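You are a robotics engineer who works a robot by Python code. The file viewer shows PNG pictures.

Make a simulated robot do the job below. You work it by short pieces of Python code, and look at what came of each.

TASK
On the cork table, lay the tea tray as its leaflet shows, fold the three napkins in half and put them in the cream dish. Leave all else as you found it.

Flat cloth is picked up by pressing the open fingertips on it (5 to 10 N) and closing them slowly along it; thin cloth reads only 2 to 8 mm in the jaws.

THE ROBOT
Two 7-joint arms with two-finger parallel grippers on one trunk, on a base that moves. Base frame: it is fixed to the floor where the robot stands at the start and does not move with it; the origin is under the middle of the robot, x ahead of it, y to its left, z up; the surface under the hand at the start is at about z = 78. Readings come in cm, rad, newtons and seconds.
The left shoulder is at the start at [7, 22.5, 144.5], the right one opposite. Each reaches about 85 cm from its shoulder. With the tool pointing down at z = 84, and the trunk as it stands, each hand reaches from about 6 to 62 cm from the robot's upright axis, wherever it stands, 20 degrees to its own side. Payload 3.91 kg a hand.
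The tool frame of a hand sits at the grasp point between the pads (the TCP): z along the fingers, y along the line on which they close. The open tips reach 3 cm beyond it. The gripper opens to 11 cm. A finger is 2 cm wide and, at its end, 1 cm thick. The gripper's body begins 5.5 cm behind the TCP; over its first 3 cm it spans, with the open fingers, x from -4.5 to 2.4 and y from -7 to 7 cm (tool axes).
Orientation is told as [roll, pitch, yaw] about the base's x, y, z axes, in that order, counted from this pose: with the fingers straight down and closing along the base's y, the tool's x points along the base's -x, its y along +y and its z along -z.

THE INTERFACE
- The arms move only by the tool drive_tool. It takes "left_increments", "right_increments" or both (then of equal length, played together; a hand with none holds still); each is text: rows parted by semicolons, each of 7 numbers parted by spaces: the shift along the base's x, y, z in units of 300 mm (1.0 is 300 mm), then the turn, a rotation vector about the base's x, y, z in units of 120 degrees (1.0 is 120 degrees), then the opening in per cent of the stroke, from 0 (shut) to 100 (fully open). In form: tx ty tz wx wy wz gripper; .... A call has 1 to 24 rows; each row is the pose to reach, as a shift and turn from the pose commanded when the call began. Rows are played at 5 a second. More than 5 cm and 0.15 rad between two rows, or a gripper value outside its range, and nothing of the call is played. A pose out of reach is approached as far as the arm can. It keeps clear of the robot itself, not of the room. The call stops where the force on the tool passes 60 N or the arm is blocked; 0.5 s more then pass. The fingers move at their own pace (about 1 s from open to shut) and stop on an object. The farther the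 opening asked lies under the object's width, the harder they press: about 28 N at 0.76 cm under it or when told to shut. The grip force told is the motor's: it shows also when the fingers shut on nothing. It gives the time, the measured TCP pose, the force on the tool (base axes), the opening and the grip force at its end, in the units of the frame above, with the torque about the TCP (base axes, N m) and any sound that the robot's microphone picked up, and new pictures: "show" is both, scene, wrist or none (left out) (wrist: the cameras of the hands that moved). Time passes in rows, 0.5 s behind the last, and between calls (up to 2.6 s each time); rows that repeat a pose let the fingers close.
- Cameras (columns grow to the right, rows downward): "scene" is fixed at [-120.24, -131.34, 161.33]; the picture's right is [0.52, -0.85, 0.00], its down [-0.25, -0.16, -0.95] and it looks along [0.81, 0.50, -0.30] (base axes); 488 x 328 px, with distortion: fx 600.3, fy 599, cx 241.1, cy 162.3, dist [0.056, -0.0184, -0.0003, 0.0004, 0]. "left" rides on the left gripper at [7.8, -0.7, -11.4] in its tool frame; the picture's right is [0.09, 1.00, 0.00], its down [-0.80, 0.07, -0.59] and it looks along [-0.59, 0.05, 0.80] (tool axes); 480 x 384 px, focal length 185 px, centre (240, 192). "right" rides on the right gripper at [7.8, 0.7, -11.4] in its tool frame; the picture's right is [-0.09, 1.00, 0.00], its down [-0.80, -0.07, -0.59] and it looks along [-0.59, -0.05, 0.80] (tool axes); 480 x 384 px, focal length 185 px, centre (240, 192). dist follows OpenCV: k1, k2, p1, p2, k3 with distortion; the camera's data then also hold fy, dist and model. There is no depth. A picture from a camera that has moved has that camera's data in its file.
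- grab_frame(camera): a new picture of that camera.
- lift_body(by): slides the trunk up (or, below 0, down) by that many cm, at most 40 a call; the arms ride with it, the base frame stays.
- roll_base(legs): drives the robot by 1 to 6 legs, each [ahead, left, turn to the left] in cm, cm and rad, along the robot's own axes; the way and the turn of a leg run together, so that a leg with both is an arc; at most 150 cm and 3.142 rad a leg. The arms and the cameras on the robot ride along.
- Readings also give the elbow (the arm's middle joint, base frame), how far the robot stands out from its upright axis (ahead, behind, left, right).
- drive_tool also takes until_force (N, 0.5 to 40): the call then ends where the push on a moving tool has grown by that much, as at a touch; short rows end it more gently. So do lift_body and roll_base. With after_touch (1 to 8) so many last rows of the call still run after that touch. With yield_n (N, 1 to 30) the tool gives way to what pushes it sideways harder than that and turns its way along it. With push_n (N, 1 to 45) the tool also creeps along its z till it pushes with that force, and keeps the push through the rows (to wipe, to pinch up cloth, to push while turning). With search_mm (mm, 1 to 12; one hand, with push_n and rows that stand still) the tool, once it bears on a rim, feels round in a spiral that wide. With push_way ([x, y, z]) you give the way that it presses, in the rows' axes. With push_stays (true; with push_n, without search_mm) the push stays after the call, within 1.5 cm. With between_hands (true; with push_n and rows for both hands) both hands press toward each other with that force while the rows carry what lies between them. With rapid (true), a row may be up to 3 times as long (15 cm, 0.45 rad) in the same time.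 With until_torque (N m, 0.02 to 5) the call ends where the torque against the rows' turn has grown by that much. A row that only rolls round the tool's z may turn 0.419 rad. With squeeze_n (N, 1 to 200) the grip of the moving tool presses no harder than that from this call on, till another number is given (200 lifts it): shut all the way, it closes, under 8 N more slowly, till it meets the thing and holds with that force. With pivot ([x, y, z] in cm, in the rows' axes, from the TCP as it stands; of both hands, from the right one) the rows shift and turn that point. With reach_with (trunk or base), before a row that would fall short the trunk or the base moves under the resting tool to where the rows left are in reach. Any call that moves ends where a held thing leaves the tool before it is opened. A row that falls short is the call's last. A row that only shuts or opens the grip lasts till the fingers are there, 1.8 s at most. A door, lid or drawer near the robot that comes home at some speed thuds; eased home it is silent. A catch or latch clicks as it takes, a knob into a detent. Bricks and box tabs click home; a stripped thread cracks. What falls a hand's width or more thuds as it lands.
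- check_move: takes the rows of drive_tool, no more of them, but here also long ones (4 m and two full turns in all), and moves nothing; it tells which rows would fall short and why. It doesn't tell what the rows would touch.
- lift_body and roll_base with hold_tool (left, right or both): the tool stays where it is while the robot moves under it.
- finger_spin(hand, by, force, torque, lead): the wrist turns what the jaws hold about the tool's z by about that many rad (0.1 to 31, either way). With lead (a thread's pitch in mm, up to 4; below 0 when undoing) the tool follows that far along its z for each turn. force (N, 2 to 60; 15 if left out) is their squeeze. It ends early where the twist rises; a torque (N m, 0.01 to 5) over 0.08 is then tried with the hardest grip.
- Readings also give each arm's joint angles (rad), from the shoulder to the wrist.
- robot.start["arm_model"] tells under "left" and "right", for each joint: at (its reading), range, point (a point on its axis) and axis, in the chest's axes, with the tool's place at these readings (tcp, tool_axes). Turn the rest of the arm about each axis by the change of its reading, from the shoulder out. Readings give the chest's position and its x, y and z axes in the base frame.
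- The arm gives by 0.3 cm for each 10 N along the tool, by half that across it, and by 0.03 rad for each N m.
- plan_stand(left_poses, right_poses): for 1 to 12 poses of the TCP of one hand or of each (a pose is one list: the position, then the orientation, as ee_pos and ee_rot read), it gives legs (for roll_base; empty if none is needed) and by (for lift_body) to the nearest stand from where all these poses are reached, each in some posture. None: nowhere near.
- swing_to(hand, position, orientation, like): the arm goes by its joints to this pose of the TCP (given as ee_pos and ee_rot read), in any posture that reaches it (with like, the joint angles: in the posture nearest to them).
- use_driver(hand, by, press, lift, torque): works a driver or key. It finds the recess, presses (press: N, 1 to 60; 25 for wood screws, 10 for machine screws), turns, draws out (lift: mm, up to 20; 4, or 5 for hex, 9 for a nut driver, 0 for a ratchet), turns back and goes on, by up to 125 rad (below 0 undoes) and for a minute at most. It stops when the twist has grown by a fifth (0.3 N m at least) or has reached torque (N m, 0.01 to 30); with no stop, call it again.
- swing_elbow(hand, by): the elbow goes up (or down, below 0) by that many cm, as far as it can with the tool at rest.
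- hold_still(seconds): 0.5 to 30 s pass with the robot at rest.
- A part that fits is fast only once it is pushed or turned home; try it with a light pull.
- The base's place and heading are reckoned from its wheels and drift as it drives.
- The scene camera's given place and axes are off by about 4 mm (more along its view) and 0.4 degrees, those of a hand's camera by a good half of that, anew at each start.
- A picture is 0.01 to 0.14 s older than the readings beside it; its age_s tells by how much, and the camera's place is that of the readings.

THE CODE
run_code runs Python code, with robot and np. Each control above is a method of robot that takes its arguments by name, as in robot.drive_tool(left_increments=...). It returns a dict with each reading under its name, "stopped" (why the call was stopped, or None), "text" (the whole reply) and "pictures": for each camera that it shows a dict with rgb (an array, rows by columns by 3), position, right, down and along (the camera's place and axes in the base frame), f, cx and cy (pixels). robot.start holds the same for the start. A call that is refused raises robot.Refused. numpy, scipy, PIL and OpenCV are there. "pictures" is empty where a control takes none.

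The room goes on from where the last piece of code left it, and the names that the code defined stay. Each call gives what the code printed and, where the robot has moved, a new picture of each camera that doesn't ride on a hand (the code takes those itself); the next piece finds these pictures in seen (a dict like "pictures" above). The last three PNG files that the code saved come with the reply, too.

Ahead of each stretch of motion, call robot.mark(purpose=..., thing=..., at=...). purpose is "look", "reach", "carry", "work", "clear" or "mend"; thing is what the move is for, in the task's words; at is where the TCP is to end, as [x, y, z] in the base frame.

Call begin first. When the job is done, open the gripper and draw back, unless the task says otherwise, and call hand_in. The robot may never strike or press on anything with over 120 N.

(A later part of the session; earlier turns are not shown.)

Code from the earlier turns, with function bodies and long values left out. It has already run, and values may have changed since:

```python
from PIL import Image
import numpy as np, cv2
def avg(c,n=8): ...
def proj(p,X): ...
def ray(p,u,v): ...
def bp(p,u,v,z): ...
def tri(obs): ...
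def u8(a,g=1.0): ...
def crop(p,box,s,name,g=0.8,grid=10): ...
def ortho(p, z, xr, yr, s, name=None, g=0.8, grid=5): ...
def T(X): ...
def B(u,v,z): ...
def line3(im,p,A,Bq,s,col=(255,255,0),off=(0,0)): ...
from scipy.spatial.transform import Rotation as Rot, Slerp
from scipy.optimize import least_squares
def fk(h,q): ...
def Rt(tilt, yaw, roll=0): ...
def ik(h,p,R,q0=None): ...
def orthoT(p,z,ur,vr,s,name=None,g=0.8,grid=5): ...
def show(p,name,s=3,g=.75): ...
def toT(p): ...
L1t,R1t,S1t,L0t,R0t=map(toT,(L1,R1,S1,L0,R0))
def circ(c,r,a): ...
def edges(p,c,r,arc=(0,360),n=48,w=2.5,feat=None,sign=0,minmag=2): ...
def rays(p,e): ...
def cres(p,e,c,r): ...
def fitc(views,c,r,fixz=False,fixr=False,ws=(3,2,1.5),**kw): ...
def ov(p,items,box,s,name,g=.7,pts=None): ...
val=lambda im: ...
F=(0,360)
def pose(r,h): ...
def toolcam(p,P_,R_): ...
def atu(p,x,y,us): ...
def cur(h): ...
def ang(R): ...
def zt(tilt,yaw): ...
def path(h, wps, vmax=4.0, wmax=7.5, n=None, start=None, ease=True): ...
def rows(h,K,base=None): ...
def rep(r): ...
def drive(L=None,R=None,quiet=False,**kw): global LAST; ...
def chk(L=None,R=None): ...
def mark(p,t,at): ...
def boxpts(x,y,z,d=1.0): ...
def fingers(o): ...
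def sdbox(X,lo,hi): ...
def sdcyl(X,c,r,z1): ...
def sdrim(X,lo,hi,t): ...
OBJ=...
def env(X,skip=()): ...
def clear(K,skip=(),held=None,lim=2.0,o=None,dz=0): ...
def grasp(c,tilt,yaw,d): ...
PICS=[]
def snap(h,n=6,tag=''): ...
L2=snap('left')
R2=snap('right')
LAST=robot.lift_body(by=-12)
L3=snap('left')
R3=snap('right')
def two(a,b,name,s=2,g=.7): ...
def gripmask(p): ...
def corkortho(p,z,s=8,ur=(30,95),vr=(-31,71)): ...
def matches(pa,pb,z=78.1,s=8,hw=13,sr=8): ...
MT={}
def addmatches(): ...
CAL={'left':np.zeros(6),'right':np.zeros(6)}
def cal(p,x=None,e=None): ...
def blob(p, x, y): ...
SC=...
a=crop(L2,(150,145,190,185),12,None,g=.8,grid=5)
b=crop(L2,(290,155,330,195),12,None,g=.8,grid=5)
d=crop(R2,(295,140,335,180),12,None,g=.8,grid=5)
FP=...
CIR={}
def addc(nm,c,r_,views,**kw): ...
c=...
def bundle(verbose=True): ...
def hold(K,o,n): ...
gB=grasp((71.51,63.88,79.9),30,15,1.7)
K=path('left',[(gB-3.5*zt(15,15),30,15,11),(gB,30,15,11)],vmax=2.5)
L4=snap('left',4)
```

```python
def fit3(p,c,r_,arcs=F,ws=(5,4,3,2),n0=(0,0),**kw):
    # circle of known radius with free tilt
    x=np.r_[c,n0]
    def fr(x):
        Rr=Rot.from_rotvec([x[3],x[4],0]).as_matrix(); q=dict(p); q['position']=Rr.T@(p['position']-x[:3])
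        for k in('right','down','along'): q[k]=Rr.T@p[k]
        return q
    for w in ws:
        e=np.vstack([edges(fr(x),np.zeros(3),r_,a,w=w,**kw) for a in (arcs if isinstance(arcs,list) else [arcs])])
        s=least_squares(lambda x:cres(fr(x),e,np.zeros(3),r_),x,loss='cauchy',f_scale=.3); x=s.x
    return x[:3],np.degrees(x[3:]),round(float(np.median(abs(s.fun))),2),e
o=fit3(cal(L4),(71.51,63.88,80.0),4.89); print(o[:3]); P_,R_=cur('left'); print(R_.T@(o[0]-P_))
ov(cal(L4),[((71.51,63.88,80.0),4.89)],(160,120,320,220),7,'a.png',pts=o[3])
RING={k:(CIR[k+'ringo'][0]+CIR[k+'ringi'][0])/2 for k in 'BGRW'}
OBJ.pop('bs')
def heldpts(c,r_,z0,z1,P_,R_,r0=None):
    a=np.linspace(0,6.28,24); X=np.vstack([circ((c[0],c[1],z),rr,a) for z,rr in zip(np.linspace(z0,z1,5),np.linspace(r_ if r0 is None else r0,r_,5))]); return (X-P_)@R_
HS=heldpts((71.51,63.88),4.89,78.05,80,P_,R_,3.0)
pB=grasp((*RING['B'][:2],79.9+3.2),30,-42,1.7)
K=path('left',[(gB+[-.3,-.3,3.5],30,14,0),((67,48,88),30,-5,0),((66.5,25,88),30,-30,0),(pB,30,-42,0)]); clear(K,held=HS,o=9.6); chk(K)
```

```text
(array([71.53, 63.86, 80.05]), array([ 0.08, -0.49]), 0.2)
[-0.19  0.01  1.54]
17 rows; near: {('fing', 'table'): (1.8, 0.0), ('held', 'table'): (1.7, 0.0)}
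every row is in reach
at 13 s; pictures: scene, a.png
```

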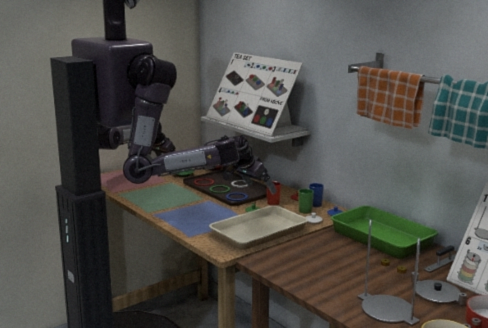

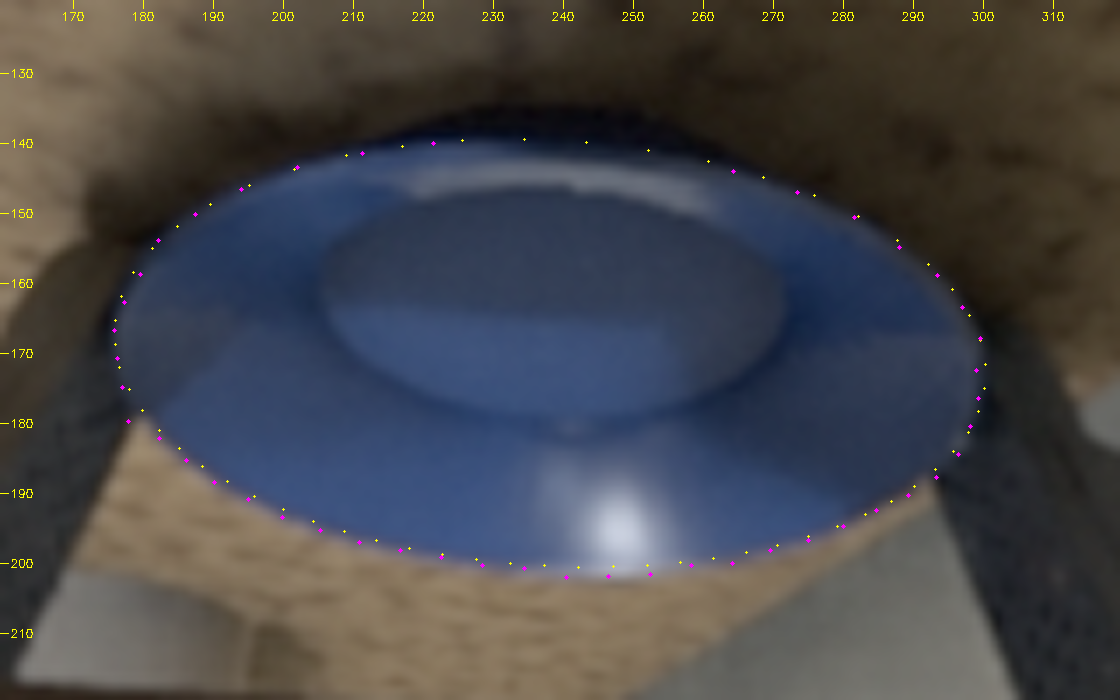

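```python
mark('carry','blue saucer to the blue ring',pB-[0,0,2.5])
drive(K)
L5=snap('left',6); L5['use']=0
P_,R_=cur('left'); c=P_+R_@np.array([-.19,0,1.54])
o=fit3(cal(L5),c,4.89); print(o[:3],R_.T@(o[0]-P_))
ov(cal(L5),[(c,4.89)]+[(RING[k],4.18) for k in 'BGRW'],(100,60,480,230),3,'a.png')
```

```text
left [67.99 10.1  84.59] [ 29.91 -41.66  -0.17] F [-1.42 -0.21  0.6 ] w 9.62 g 12.3 q [0.093, -0.122, -0.646, 1.436, -0.014, -1.061, -0.079]
right [ 61.91 -12.04  91.98] [35.01  4.98 -0.  ] F [-2.05 -1.94 -0.1 ] w 11.0 g 0.0 q [-0.305, -0.07, 0.613, 2.096, -1.061, -1.019, 0.464]
t 17.1 chest z 132.04 stopped None ["left joints allow a turn about the tool's z of: [5.411, 0.0]"]
(array([68.64,  9.35, 83.37]), array([-0.22, -1.01]), 0.32) [-0.24 -0.12  1.55]
at 17 s; pictures: scene, a.png
```

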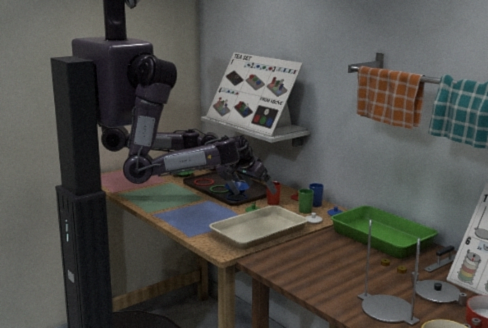

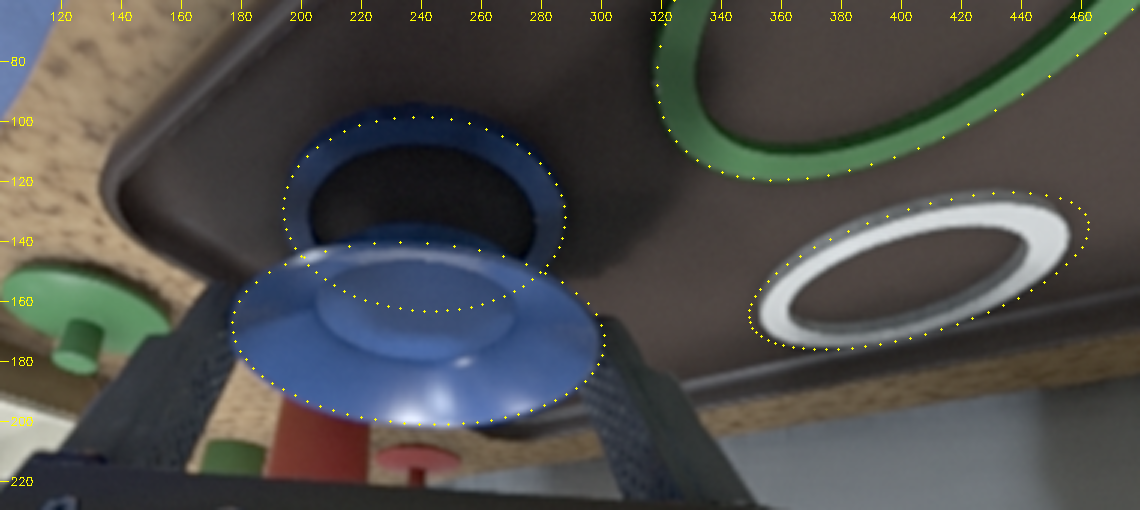

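```python
q=cal(L5)
print(fitc([(q,(30,250))],RING['B'],3.39,fixz=True,feat=val,sign=1,ws=(3,2,2))[:3])
print(fitc([(q,(20,60)),(q,(215,255))],RING['B'],4.18,fixz=True,fixr=True,feat=val,sign=-1,ws=(3,2,2))[:3])
print(fitc([(q,F)],RING['W'],3.8,fixz=True,feat=val,sign=-1,ws=(3,2,2))[:3])
print(fitc([(q,(-110,40))],RING['G'],4.18,fixz=True,fixr=True,feat=val,sign=-1,ws=(3,2,2))[:3])
ov(q,[(RING['W'],3.8),(RING['W']-[0,0,.5],3.8),(RING['G'],3.39),(RING['G']-[0,0,.5],3.39),(RING['B'],3.39),(o[0]-[0,0,2],3.0)],(190,70,470,190),5,'a.png',g=.55)
```

```text
(array([68.58,  9.45, 79.13]), np.float64(3.4263831008879806), 0.08982800454788561)
(array([68.73,  9.34, 79.13]), np.float64(4.18), 0.16605896390955444)
(array([79.29, 20.79, 79.13]), np.float64(3.832623346710487), 0.11186995479289592)
(array([68.53, 20.7 , 79.13]), np.float64(4.18), 0.06802421075764672)
at 17 s; pictures: a.png
```

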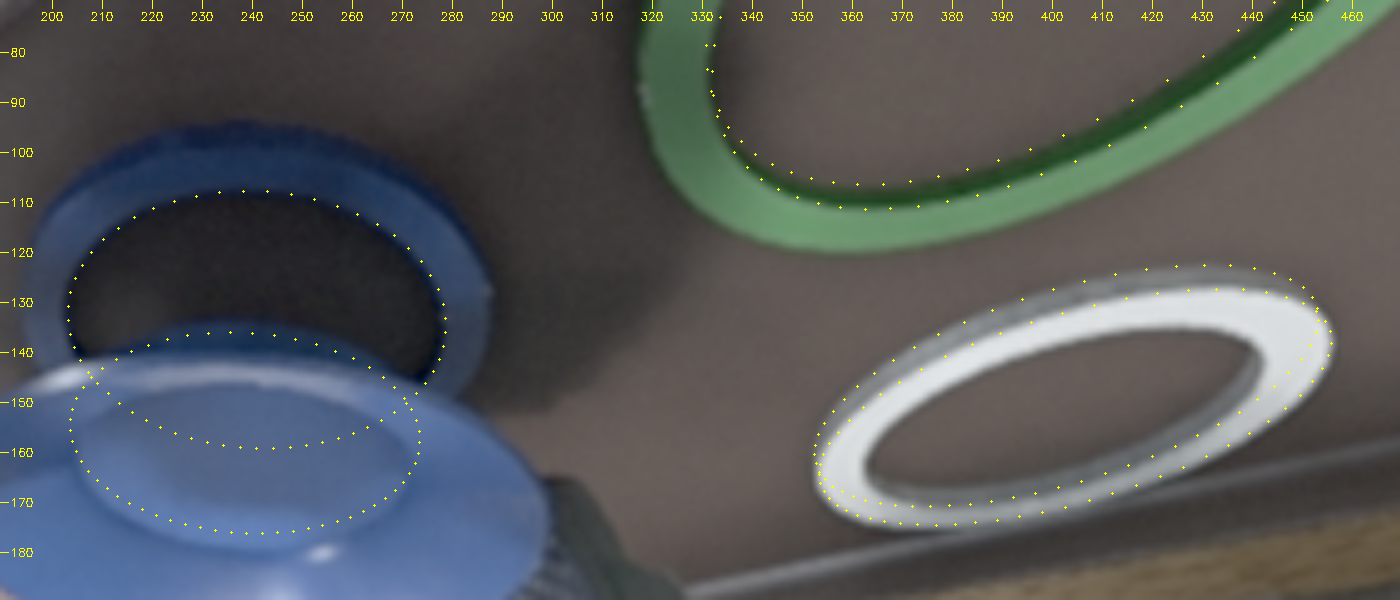

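```python
off=np.array([-.21,-.05,1.55])
def place_tcp(cxy,off,tilt,yaw,ztcp):
    p=np.r_[cxy[:2],0]-Rt(tilt,yaw)@off; p[2]=ztcp; return p
p=place_tcp((68.6,9.47),off,30,-42,81.85)
K=path('left',[(p+[0,0,1.3],30,-42,0),(p,30,-42,0)],vmax=1.0)
mark('carry','blue saucer into the blue ring',p)
drive(K,until_force=5)
L6=snap('left',4); L6['use']=0
P_,R_=cur('left'); o=fit3(cal(L6),P_+R_@off,4.89); print(o[:3],R_.T@(o[0]-P_))
ov(cal(L6),[((68.6,9.47,80.7),4.89)]+[(RING[k],4.18) for k in 'BGR'],(130,90,350,230),5,'a.png',g=.55)
```

```text
left [67.95 10.15 81.91] [ 29.79 -42.12  -0.11] F [-3.28  1.33  0.  ] w 9.62 g 12.1 q [0.099, -0.126, -0.639, 1.354, -0.024, -0.988, -0.082]
right [ 61.9  -12.03  91.98] [35.01  4.98 -0.  ] F [-2.05 -1.94 -0.2 ] w 11.0 g 0.1 q [-0.305, -0.07, 0.613, 2.096, -1.061, -1.019, 0.464]
t 18.7 chest z 132.04 stopped None ["left joints allow a turn about the tool's z of: [5.411, 0.0]"]
(array([68.62,  9.38, 80.74]), array([-0.11,  0.15]), 0.21) [-0.3  -0.11  1.52]
at 19 s; pictures: scene, a.png
```

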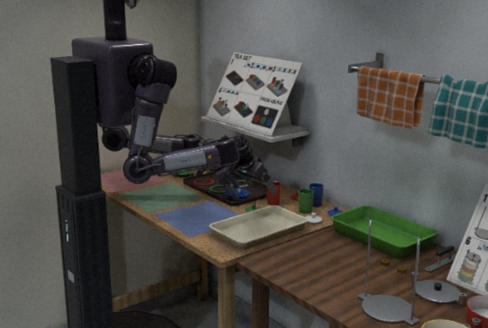

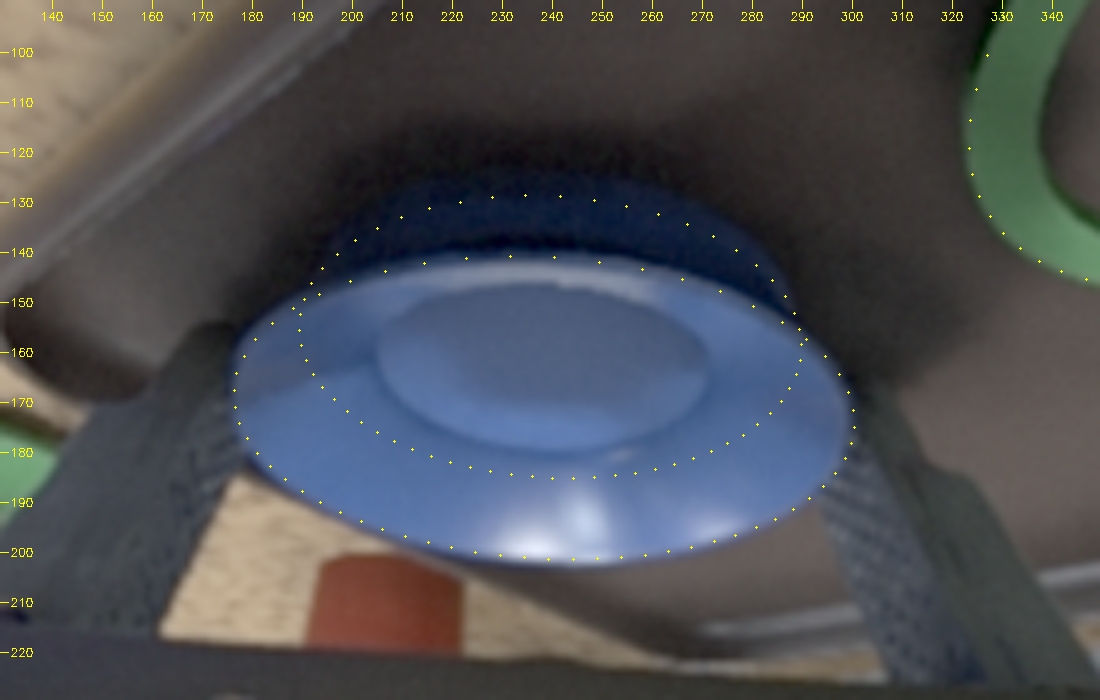

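```python
def here(h,o):
    P_,R_=cur(h); a=ang(R_); return np.r_[P_,a[0],a[1],o,a[2]][None]
OBJ['bs']=((68.6,9.45),4.88,80.8)
k0=here('left',10.6); P_=k0[0,:3]
K1=np.vstack([k0,path('left',[(P_+[-.4,.4,3.6],30,-42,10.7)],start=k0[0],vmax=2.5)])
gG=grasp((68.01,47.24,79.9),30,-22,1.7)
K2=path('left',[((66.5,22,87.5),30,-36,11),(gG+[-1,-3,6],30,-23,11),(gG+[-.3,.1,2.6],30,-22,11),(gG,30,-22,11)],start=K1[-1],vmax=3.6)
K=np.vstack([K1,K2]); clear(K); chk(K)
mark('clear','blue saucer',K1[-1]); drive(K1,quiet=True)
K2=path('left',[((66.5,22,87.5),30,-36,11),(gG+[-1,-3,6],30,-23,11),(gG+[-.3,.1,2.6],30,-22,11),(gG,30,-22,11)],vmax=3.6)
L7=snap('left',4); L7['use']=0; print(fit3(cal(L7),(68.6,9.45,80.75),4.89)[:3])
mark('reach','green saucer',gG); drive(hold(K2,11,1))
L8=snap('left',4); L8['use']=0; o=fit3(cal(L8),(68.01,47.24,80.0),4.89); P_,R_=cur('left'); print(o[:3],R_.T@(o[0]-P_))
two(L7,L8,'a.png')
```

```text
17 rows; near: {('fing', 'table'): (0.2, 16.0), ('fing', 'tray'): (0.7, 0.0), ('fing', 'bs'): (0.3, 0.0), ('fing', 'gs'): (0.6, 15.0)}
every row is in reach
(array([68.55,  9.44, 80.68]), array([-0.8 , -0.78]), 0.17)
left [67.26 47.54 81.38] [ 30.31 -21.95   0.4 ] F [-2.12 -0.05 -0.6 ] w 10.92 g 0.0 q [-0.157, -0.045, 0.379, 1.669, -0.707, -0.983, -0.072]
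right [ 61.91 -11.95  92.01] [35.01  5.1  -0.11] F [-2.13  0.27  0.5 ] w 11.0 g 0.1 q [-0.305, -0.07, 0.613, 2.094, -1.061, -1.019, 0.464]
t 24.3 chest z 132.05 stopped None ["left joints allow a turn about the tool's z of: [4.189, -0.349]"]
(array([68.09, 47.23, 80.02]), array([-0.77, -0.25]), 0.18) [-0.08  0.02  1.62]
at 24 s; pictures: scene, a.png
```

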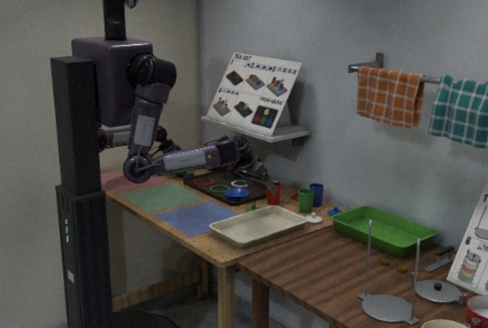

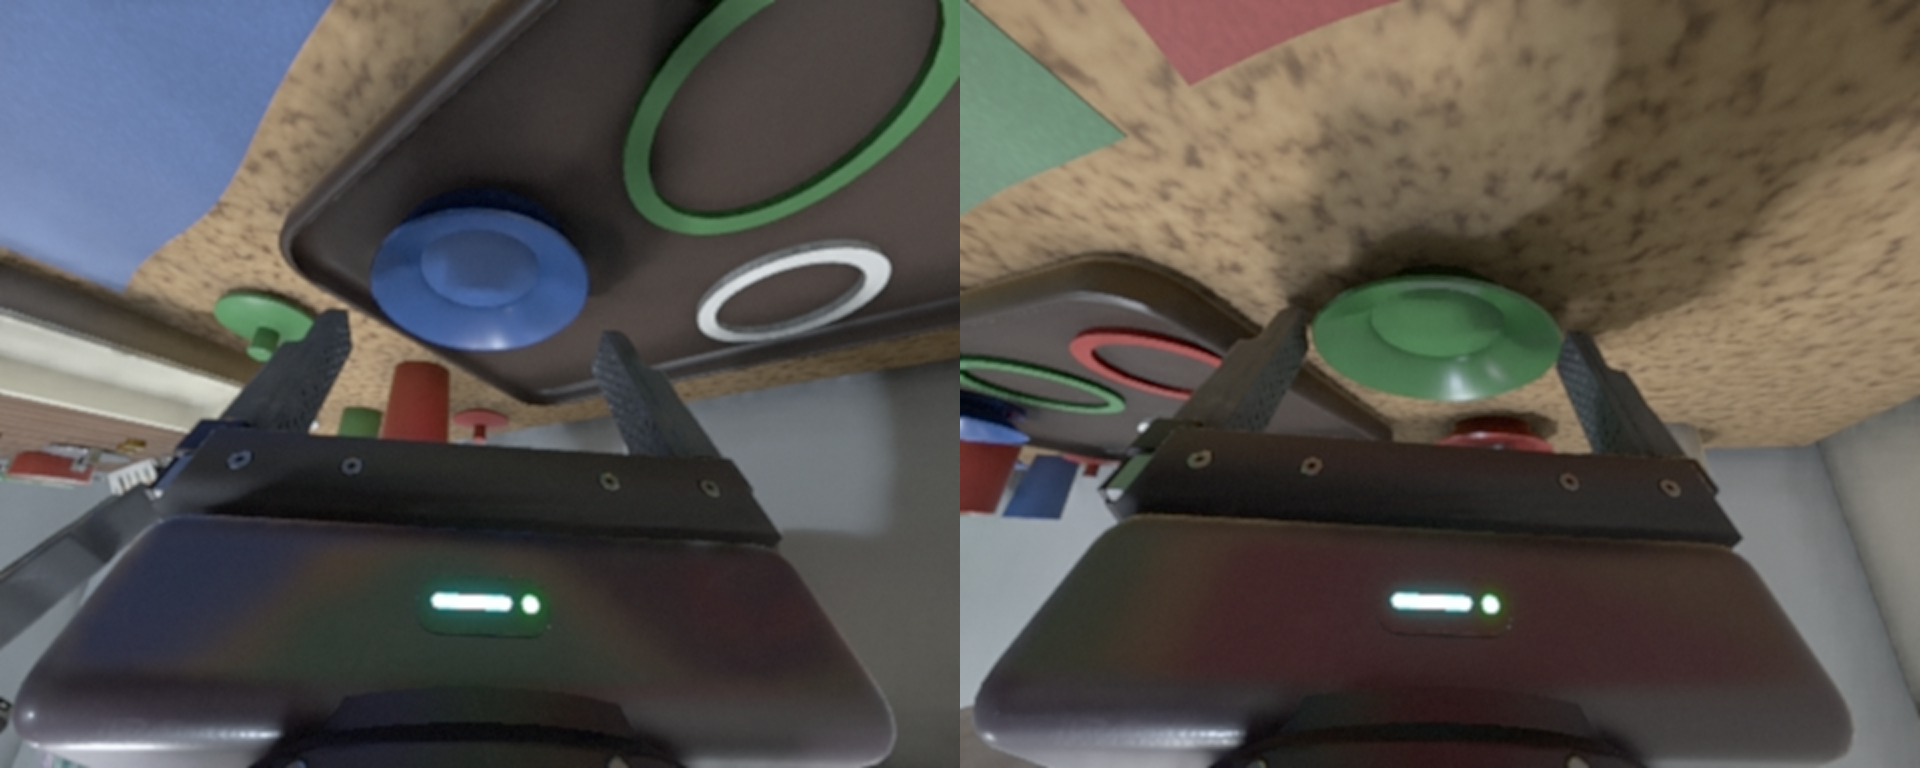

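```python
OBJ.pop('gs'); P_,R_=cur('left'); zg=P_[2]; offG=R_.T@(o[0]-P_); offG[1]=0
HS=heldpts(o[0],4.89,78.05,80,P_,R_,3.2)
drive(here('left',0),squeeze_n=14)
p=place_tcp(RING['G'],offG,30,-40,zg+.7)
K=path('left',[(P_+[0,-.3,3.2],30,-23,0),((67,35,86.5),30,-31,0),(p+[0,1.2,3.4],30,-39,0),(p+[0,0,1.6],30,-40,0)],vmax=3.5); clear(K,held=HS,o=9.6)
assert LAST['left_gripper_width']>9.3
mark('carry','green saucer to the green ring',p); drive(K)
L9=snap('left',4); L9['use']=0; P_,R_=cur('left'); o=fit3(cal(L9),P_+R_@offG,4.89); print(o[:3],R_.T@(o[0]-P_))
print(fitc([(cal(L9),(50,230))],RING['G'],3.4,fixz=True,fixr=True,feat=val,sign=1,ws=(3,2,2))[:3],RING['G'])
ov(cal(L9),[(o[0],4.89),(RING['G'],3.4),(RING['G'],4.18)],(130,90,350,230),5,'a.png',g=.55)
```

```text
left [67.29 47.53 81.44] [ 30.19 -21.95   0.4 ] F [-2.19 -0.71  2.4 ] w 9.57 g 12.7 q [-0.154, -0.045, 0.379, 1.667, -0.71, -0.986, -0.07]
right [ 61.89 -11.98  92.  ] [35.01  5.1  -0.11] F [-2.13  0.27  0.5 ] w 11.0 g 0.1 q [-0.305, -0.07, 0.613, 2.094, -1.059, -1.019, 0.463]
t 25.6 chest z 132.06 stopped None ["left joints allow a turn about the tool's z of: [4.189, -0.349]"]
11 rows; near: {('fing', 'table'): (1.7, 0.0), ('held', 'table'): (1.5, 0.0), ('fing', 'bs'): (1.7, 10.0)}
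left [67.82 21.23 83.73] [ 30.02 -40.05   0.11] F [-1.4   0.33 -1.7 ] w 9.57 g 12.8 q [-0.047, 0.014, -0.393, 1.627, -0.304, -1.054, -0.012]
right [ 61.89 -12.01  91.99] [35.01  5.1   0.  ] F [-2.54  0.22 -0.3 ] w 11.0 g 0.1 q [-0.305, -0.07, 0.613, 2.096, -1.061, -1.019, 0.464]
t 28.3 chest z 132.06 stopped None ["left joints allow a turn about the tool's z of: [5.236, -0.524]"]
(array([68.44, 20.61, 82.39]), array([0.05, 0.41]), 0.24) [-0.09 -0.08  1.6 ]
(array([68.45, 20.69, 79.13]), np.float64(3.4), 0.1268253872521711) [68.52 20.71 79.13]
at 28 s; pictures: scene, a.png
```

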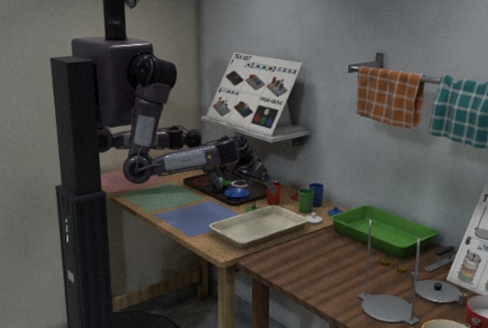

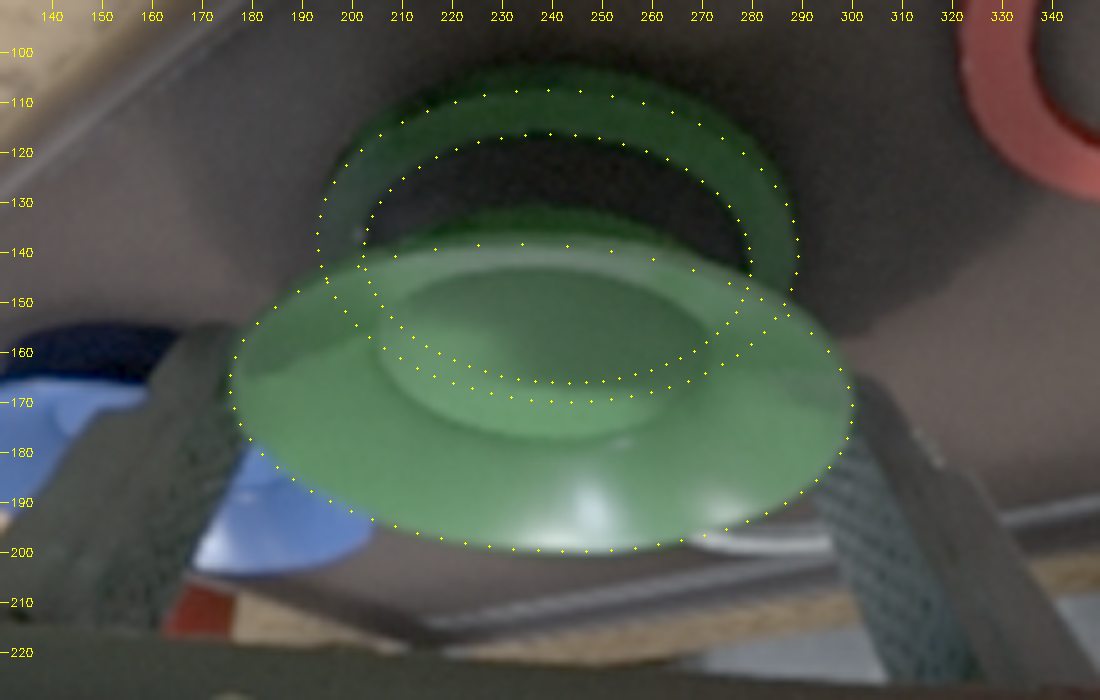

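```python
p=place_tcp((68.5,20.7),np.array([-.08,-.05,1.61]),30,-40,82.0)
K=path('left',[(p,30,-40,0)],vmax=1.0)
mark('carry','green saucer into the green ring',p); drive(K,until_force=5)
P_,R_=cur('left'); L10=snap('left',4); L10['use']=0; o=fit3(cal(L10),P_+R_@offG,4.89); print(o[:3],R_.T@(o[0]-P_))
OBJ['gs']=((68.5,20.7),4.88,80.8)
k0=here('left',10.6)
gR=grasp((84.36,46.72,79.95),38,-8,1.7)
K1=np.vstack([k0,path('left',[(P_+[-.3,.4,3.6],30,-40,10.7),((69,33,87),34,-25,11),(gR+[-4,0,4],38,-9,11),(gR+[-1.2,.15,2.2],38,-8,11),(gR,38,-8,11)],start=k0[0],vmax=3.4)])
clear(K1,lim=3.5); chk(K1)
```

```text
left [67.88 21.3  82.08] [ 29.91 -39.82  -0.11] F [-2.07 -0.46 -1.2 ] w 9.57 g 13.5 q [-0.04, 0.017, -0.396, 1.576, -0.293, -1.011, -0.017]
right [ 61.93 -12.02  91.99] [35.01  5.1   0.  ] F [-0.34 -1.09  0.4 ] w 11.0 g 0.1 q [-0.305, -0.07, 0.613, 2.094, -1.061, -1.019, 0.464]
t 29.8 chest z 132.05 stopped stopped in row 3 (left hand): the force on the tool changed by as much as was asked; the commanded pose now lies on the row's line, as far along as the tool got ["left joints allow a turn about the tool's z of: [5.236, -0.524]", "stopped in row 3 (left hand): the force on the tool changed by as much as was asked; the commanded pose now lies on the row's line, as far along as the tool got"]
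(array([68.43, 20.76, 80.73]), array([-1.33,  0.52]), 0.24) [ 0.   -0.06  1.56]
15 rows; near: {('fing', 'table'): (0.2, 14.0), ('fing', 'tray'): (1.0, 0.0), ('fing', 'bs'): (1.4, 0.0), ('fing', 'gs'): (0.4, 0.5), ('fing', 'rs'): (0.6, 13.0), ('wrist', 'shelf'): (2.9, 12.0)}
every row is in reach
at 30 s; pictures: scene
```

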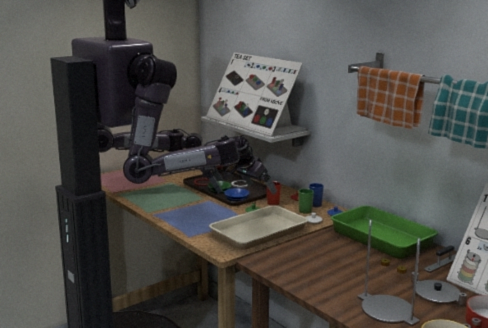

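```python
K1=np.vstack([k0,path('left',[(P_+[-.3,.4,3.2],30,-40,10.7)],start=k0[0],vmax=2.5)])
mark('clear','green saucer',K1[-1]); drive(K1,quiet=True)
L11=snap('left',4); L11['use']=0; print('green',fit3(cal(L11),(68.5,20.7,80.72),4.89)[:3])
K=path('left',[((69,33,87),34,-25,11),(gR+[-4,0,4],38,-9,11),(gR+[-1.6,.2,2.6],38,-8,11)],vmax=3.8)
mark('reach','red saucer',gR); drive(K)
L12=snap('left',6); o=fit3(cal(L12),(84.4,46.72,80.0),4.89); print(o[:3]); o2=fitc([(cal(L12),F),(cal(L2),F)],(84.4,46.72,80.0),4.89,fixz=True); print(o2[:3])
two(L11,L12,'a.png')
```

```text
green (array([68.33, 20.78, 80.72]), array([-0.69, -0.17]), 0.14)
left [81.78 47.13 83.95] [38.1  -8.43  0.29] F [-2.05 -0.23 -0.6 ] w 10.97 g 0.0 q [0.164, 0.091, 0.112, 1.347, -0.337, -0.836, 0.075]
right [ 61.89 -11.95  92.01] [35.01  5.1  -0.11] F [ 0.39 -1.88 -1.2 ] w 11.0 g 0.0 q [-0.307, -0.07, 0.614, 2.096, -1.061, -1.018, 0.464]
t 34.1 chest z 132.06 stopped None ["left joints allow a turn about the tool's z of: [5.236, -0.698]"]
(array([84.55, 46.56, 80.03]), array([-0.38, -0.82]), 0.15)
(array([84.54, 46.58, 80.  ]), np.float64(4.902853293562444), 0.3947791609059264)
at 34 s; pictures: scene, a.png
```

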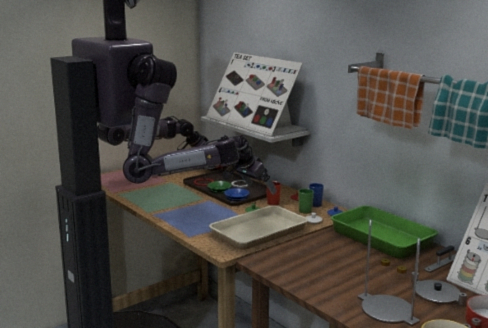

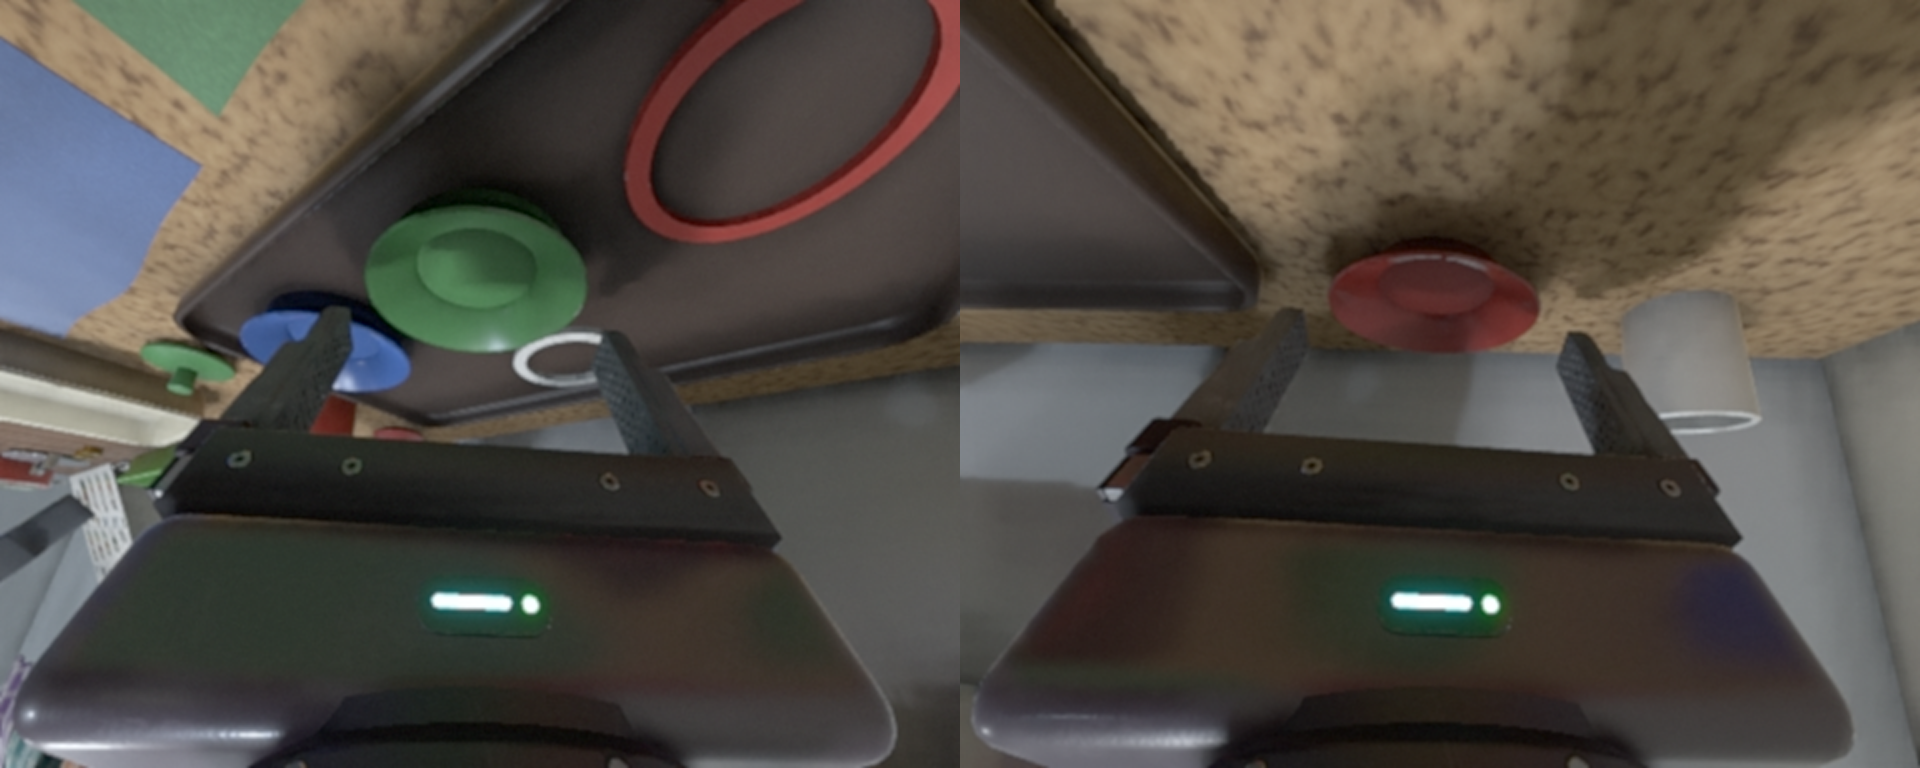

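```python
cR=np.array((84.55,46.57,79.92)); gR=grasp(cR,38,-8,1.7)
K=path('left',[(gR,38,-8,11)],vmax=1.8)
mark('reach','red saucer',gR); drive(hold(K,0,1),squeeze_n=14)
OBJ.pop('rs'); P_,R_=cur('left'); zg=P_[2]
q=snap('left',4); q['use']=0; o=fit3(cal(q),cR+[0,0,.1],4.89); offR=R_.T@(o[0]-P_); print(o[:3],offR); offR[1]=-.04
HS=heldpts(o[0],4.89,78.05,80,P_,R_,3.2)
p=place_tcp(RING['R'],offR,38,-45,zg+.7)
K=path('left',[(P_+[-2,0,3],38,-10,0),((74,40,85.8),38,-28,0),(p+[.6,.6,3.2],38,-44,0),(p+[0,0,1.6],38,-45,0)],vmax=3.5); clear(K,held=HS,o=9.6,lim=3)
clear([np.r_[p,38,-45,10.6,0]]); chk(K)
```

```text
left [83.48 46.72 81.23] [38.1  -7.62 -0.29] F [-1.79 -0.35  0.2 ] w 9.65 g 12.9 q [0.237, 0.093, 0.08, 1.183, -0.288, -0.747, 0.051]
right [ 61.91 -11.95  92.01] [35.01  5.1  -0.11] F [ 0.39 -1.88 -1.2 ] w 11.0 g 0.1 q [-0.307, -0.07, 0.614, 2.096, -1.061, -1.018, 0.464]
t 36.3 chest z 132.05 stopped None ["left joints allow a turn about the tool's z of: [5.236, -0.873]"]
(array([84.42, 46.55, 80.1 ]), array([ 0. , -0.8]), 0.26) [-0.06 -0.04  1.48]
9 rows; near: {('fing', 'table'): (1.5, 0.0), ('fing', 'tray'): (1.8, 8.0), ('wrist', 'shelf'): (2.9, 0.0), ('held', 'table'): (1.3, 0.0), ('held', 'tray'): (2.2, 5.5), ('fing', 'gs'): (2.0, 8.0), ('held', 'gs'): (2.1, 8.0)}
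1 rows; near: {('fing', 'table'): (0.9, 0.0), ('fing', 'tray'): (0.6, 0.0), ('fing', 'gs'): (1.6, 0.0)}
every row is in reach
at 36 s; pictures: scene
```

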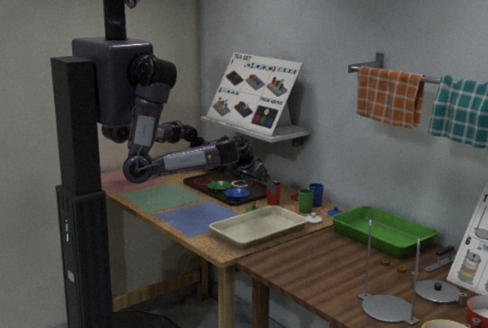

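```python
mark('carry','red saucer to the red ring',p); drive(K)
q=snap('left',4); q['use']=0; P_,R_=cur('left'); o=fit3(cal(q),P_+R_@offR,4.89); print(o[:3],R_.T@(o[0]-P_))
print(fitc([(cal(q),(50,230))],RING['R'],3.4,fixz=True,fixr=True,feat=val,sign=1,ws=(3,2,2))[:3],RING['R'])
ov(cal(q),[(o[0],4.89),(RING['R'],3.4),(RING['R'],4.18)],(130,90,350,230),5,'a.png',g=.55,pts=o[3])
```

```text
left [67.77 32.52 83.5 ] [ 37.7  -45.15   0.17] F [-1.38 -1.16 -2.4 ] w 9.65 g 12.7 q [-0.134, 0.021, 0.063, 1.665, -0.836, -0.864, -0.023]
right [ 61.92 -11.97  92.  ] [35.01  5.1  -0.11] F [-1.81 -0.57  2.2 ] w 11.0 g 0.1 q [-0.305, -0.07, 0.613, 2.094, -1.059, -1.019, 0.463]
t 38.6 chest z 132.07 stopped None ["left joints allow a turn about the tool's z of: [4.014, -0.524]"]
(array([68.46, 31.69, 82.41]), array([ 1.  , -0.47]), 0.21) [-0.19 -0.1   1.52]
(array([68.38, 31.86, 79.13]), np.float64(3.4), 0.22279644142272637) [68.43 31.91 79.13]
at 39 s; pictures: scene, a.png
```

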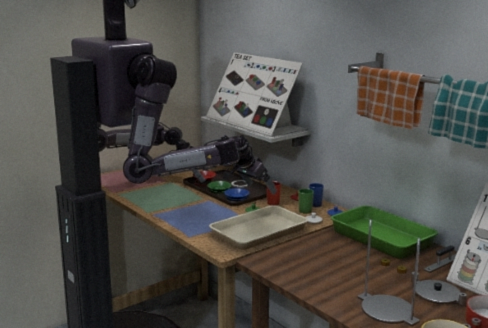

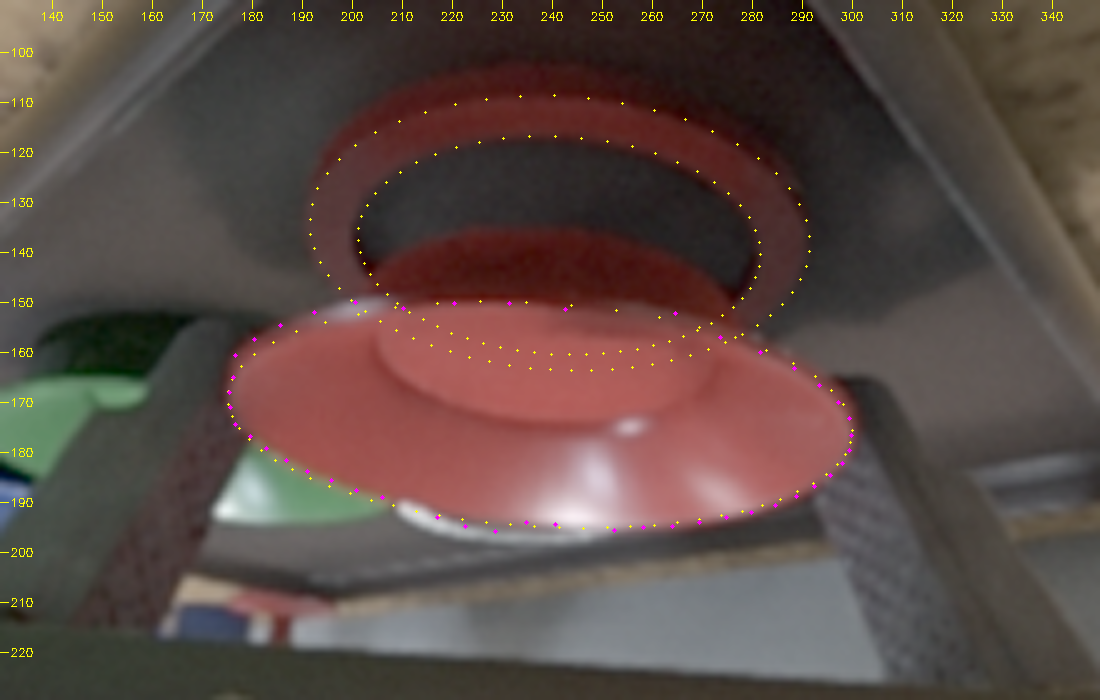

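```python
p=place_tcp((68.42,31.9),np.array([-.13,-.07,1.52]),38,-45,81.82)
K=path('left',[(p,38,-45,0)],vmax=1.0)
mark('carry','red saucer into the red ring',p); drive(K,until_force=5)
P_,R_=cur('left'); q=snap('left',4); q['use']=0; o=fit3(cal(q),P_+R_@offR,4.89); print(o[:3],R_.T@(o[0]-P_))
OBJ['rs']=((68.42,31.9),4.88,80.8)
X,res=tri([(cal(L2),197.3,145),(cal(L3),187.6,201)]); print(X,res)
wp=fitc([(cal(L2),F),(cal(L3),F),(cal(L12),(-90,60))],X,2.65,feat=val,sign=-1,ws=(2,1.5,1.5)); print('wp',wp[:3])
c0=wp[0].copy(); c0[2]=78.03
ims=[]
for pp in(L2,L3,L12):
    m=proj(cal(pp),(wp[0]+c0)/2).astype(int); ims.append(ov(cal(pp),[(wp[0],wp[1]),(c0,2.55)],(m[0]-42,m[1]-42,m[0]+42,m[1]+42),6,None))
Image.fromarray(np.hstack(ims)).save('a.png')
CUP={}
for nm,c,vs in[('rc',(76.6,-3.1,86.0),[(R1t,(60,300)),(R2,F),(L1t,(-60,150))]),('gc',(80.7,-16.6,86.0),[(R2,F),(R3,F)]),('bc',(88,-14.7,86.0),[(R2,F),(R3,F)])]:
    f=fitc([(cal(a),b) for a,b in vs],c,2.48,feat=val,sign=1,ws=(3,2,1.5)); print(nm,f[:3]); CUP[nm]=f[0]
its=[(c,2.48) for c in CUP.values()]+[((c[0],c[1],78.03),2.4) for c in CUP.values()]
Image.fromarray(np.vstack([ov(cal(R2),its,(130,65,320,170),7,None),ov(cal(R3),its,(130,115,320,215),7,None)])).save('b.png')
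```

```text
left [67.72 32.67 81.84] [ 38.1  -44.81  -0.4 ] F [-1.67 -0.95 -1.4 ] w 9.65 g 12.6 q [-0.134, 0.016, 0.07, 1.611, -0.806, -0.822, -0.073]
right [ 61.9  -11.97  92.  ] [35.01  5.1  -0.11] F [-1.83 -0.26  2.4 ] w 11.0 g 0.0 q [-0.307, -0.07, 0.611, 2.094, -1.058, -1.018, 0.463]
t 39.7 chest z 132.09 stopped None ["left joints allow a turn about the tool's z of: [4.538, -0.524]"]
(array([68.29, 31.9 , 80.77]), array([-0.62, -1.11]), 0.18) [-0.09 -0.13  1.42]
[87.72 59.52 84.08] [array([-0.2, -0. ]), array([0.2, 0. ])]
wp (array([87.84, 59.45, 84.2 ]), np.float64(2.89733225550058), 0.20542102077435576)
rc (array([76.7 , -2.99, 86.05]), np.float64(2.448024857548697), 0.12908740413723377)
gc (array([ 80.66, -16.47,  86.09]), np.float64(2.436571835248785), 0.13928637843023595)
bc (array([ 88.45, -14.22,  86.1 ]), np.float64(2.4589949157533755), 0.17110817656446625)
at 40 s; pictures: scene, a.png, b.png
```

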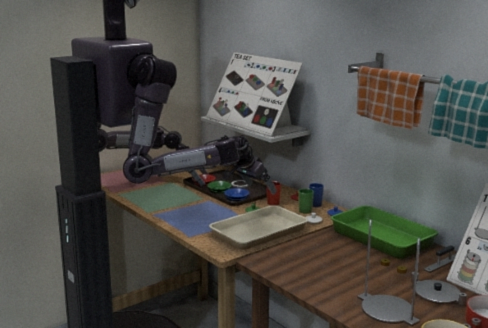

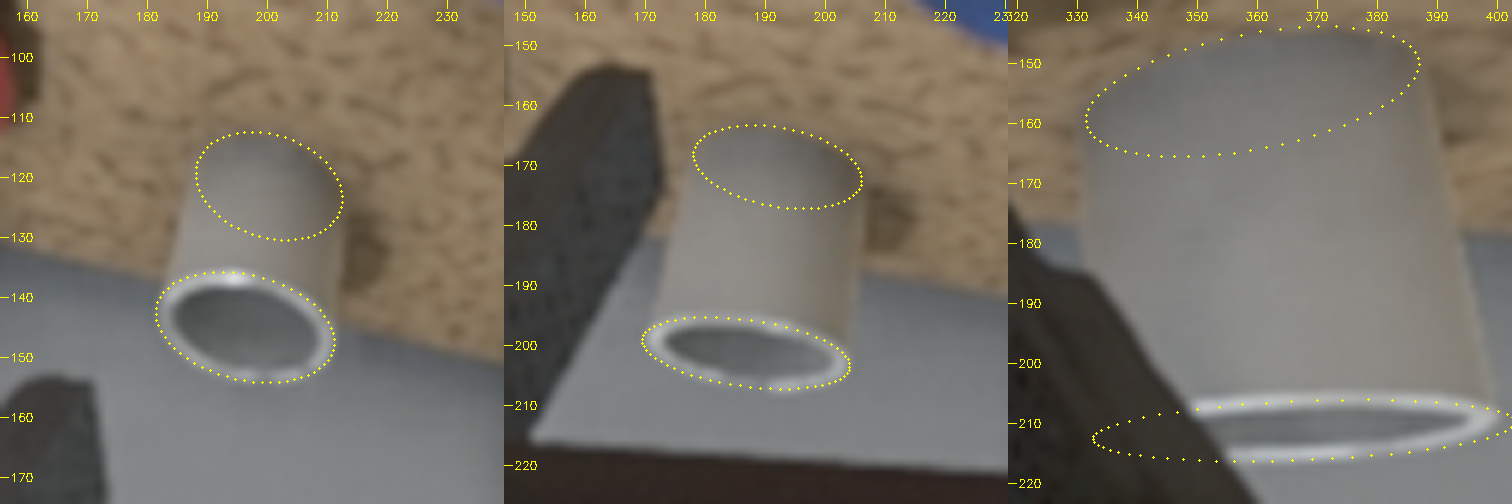

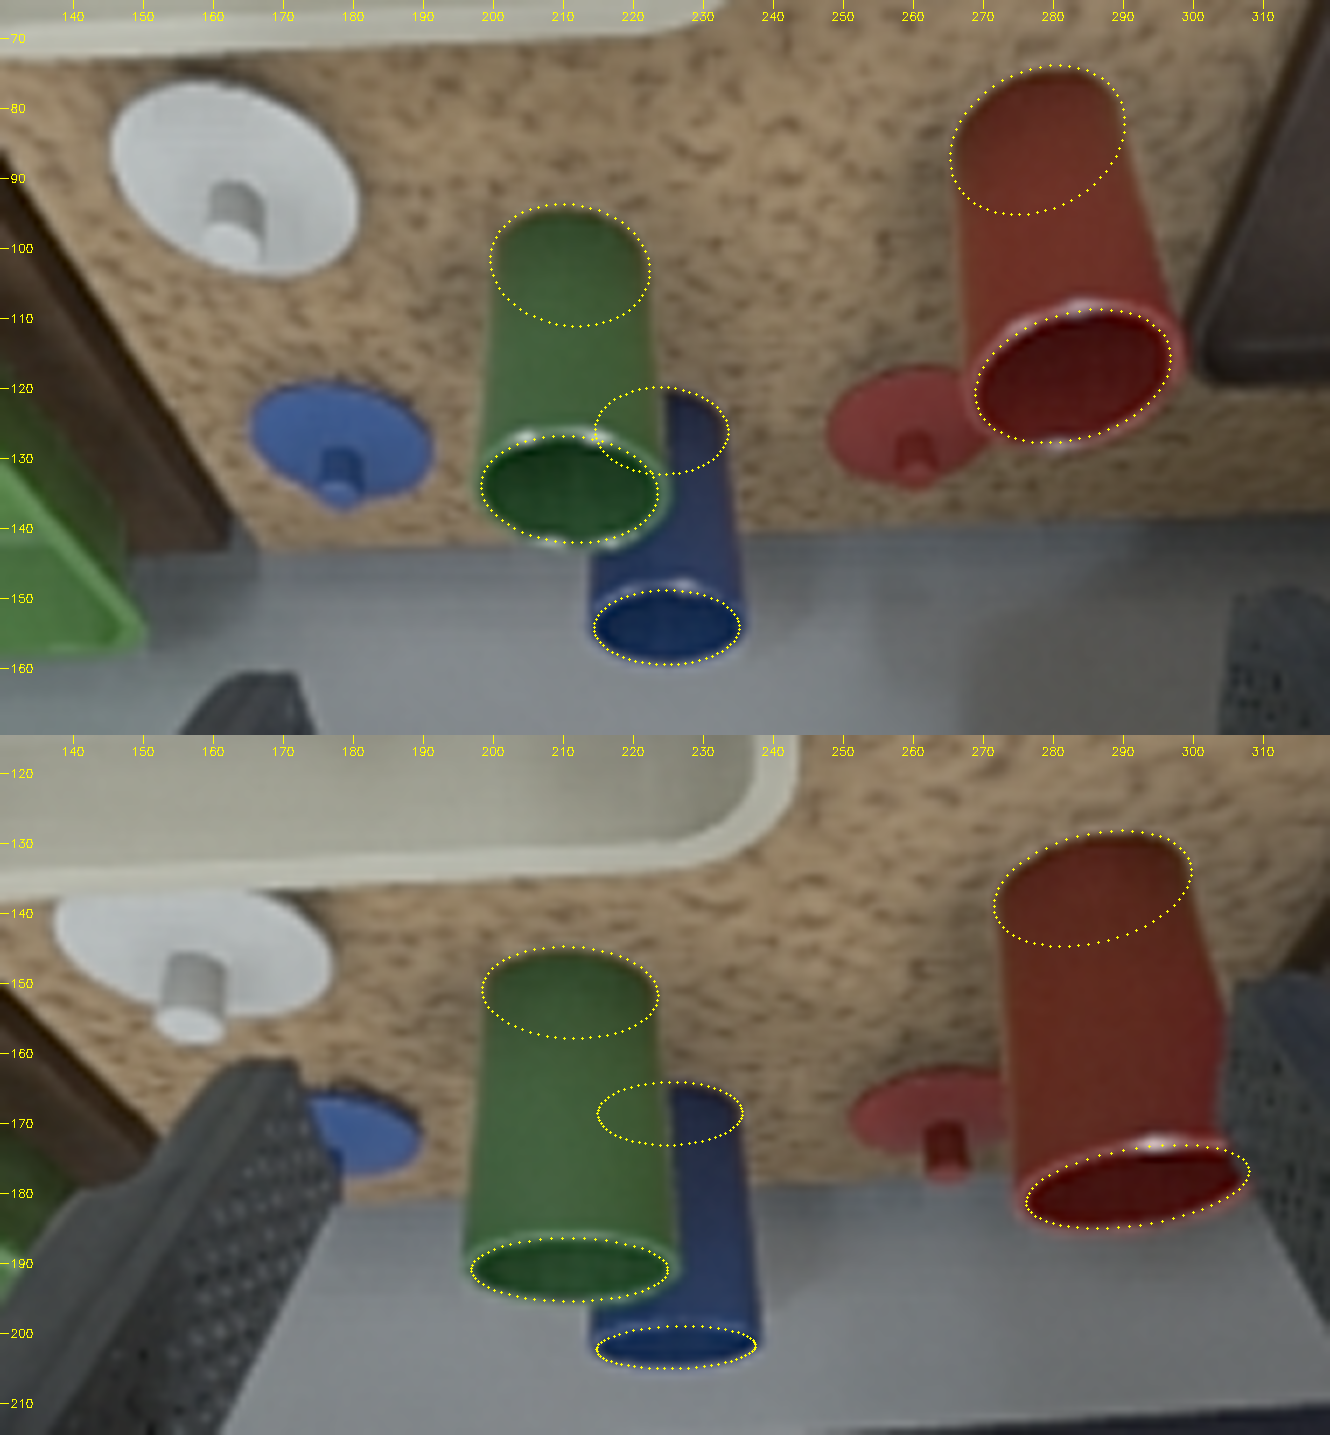

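```python
OBJ['wp']=((87.84,59.45),2.9,84.2)
for k,c in CUP.items(): OBJ[k]=(c[:2],2.75,86.1)
P_,R_=cur('left'); k0=here('left',10.6)
K1=np.vstack([k0,path('left',[(P_+[-.3,.4,3.2],38,-45,10.7)],start=k0[0],vmax=2.5)])
gW=grasp((87.84,59.45,81.9),38,12,.8)
W2=[((73,45,86.5),38,-15,9.5),(gW+[-5.5,-1.2,2.8],38,12,8.5)]
K2=path('left',W2+[(gW,38,12,8.5)],start=K1[-1]); clear(np.vstack([K1,K2]),lim=3); chk(np.vstack([K1,K2]))
mark('clear','red saucer',K1[-1]); drive(K1,quiet=True)
q=snap('left',4); q['use']=0; print('red',fit3(cal(q),(68.42,31.9,80.72),4.89)[:3])
mark('reach','white pot',gW); drive(path('left',W2))
L13=snap('left',6); L13['use']=0
f=fitc([(cal(L13),F)],wp[0],2.88,fixz=True,feat=val,sign=-1,ws=(3,2,1.5)); print(f[:3])
m=proj(cal(L13),(wp[0]+c0)/2).astype(int); ov(cal(L13),[(wp[0],2.88),(c0,2.6)],(m[0]-100,m[1]-60,m[0]+100,m[1]+60),6,'a.png')
```

```text
15 rows; near: {('fing', 'table'): (0.7, 0.0), ('fing', 'tray'): (0.5, 0.0), ('fing', 'gs'): (1.7, 0.0), ('fing', 'rs'): (0.4, 1.0), ('fing', 'wp'): (1.2, 12.5), ('body', 'wp'): (2.7, 14.0)}
every row is in reach
red (array([68.25, 31.98, 80.76]), array([-0.67, -0.53]), 0.12)
left [81.87 58.22 85.34] [38.22 12.26 -0.29] F [-2.69  1.77 -0.1 ] w 8.66 g 0.1 q [0.188, 0.145, 0.213, 1.333, -0.159, -0.871, 0.159]
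right [ 61.89 -11.93  92.02] [35.01  5.1  -0.11] F [-1.81 -0.57  2.3 ] w 11.0 g 0.1 q [-0.305, -0.07, 0.614, 2.098, -1.065, -1.018, 0.466]
t 43.5 chest z 132.02 stopped None ["left joints allow a turn about the tool's z of: [5.411, -1.047]"]
(array([87.61, 59.38, 84.2 ]), np.float64(2.768100631571986), 0.25894754423827215)
at 44 s; pictures: scene, a.png
```

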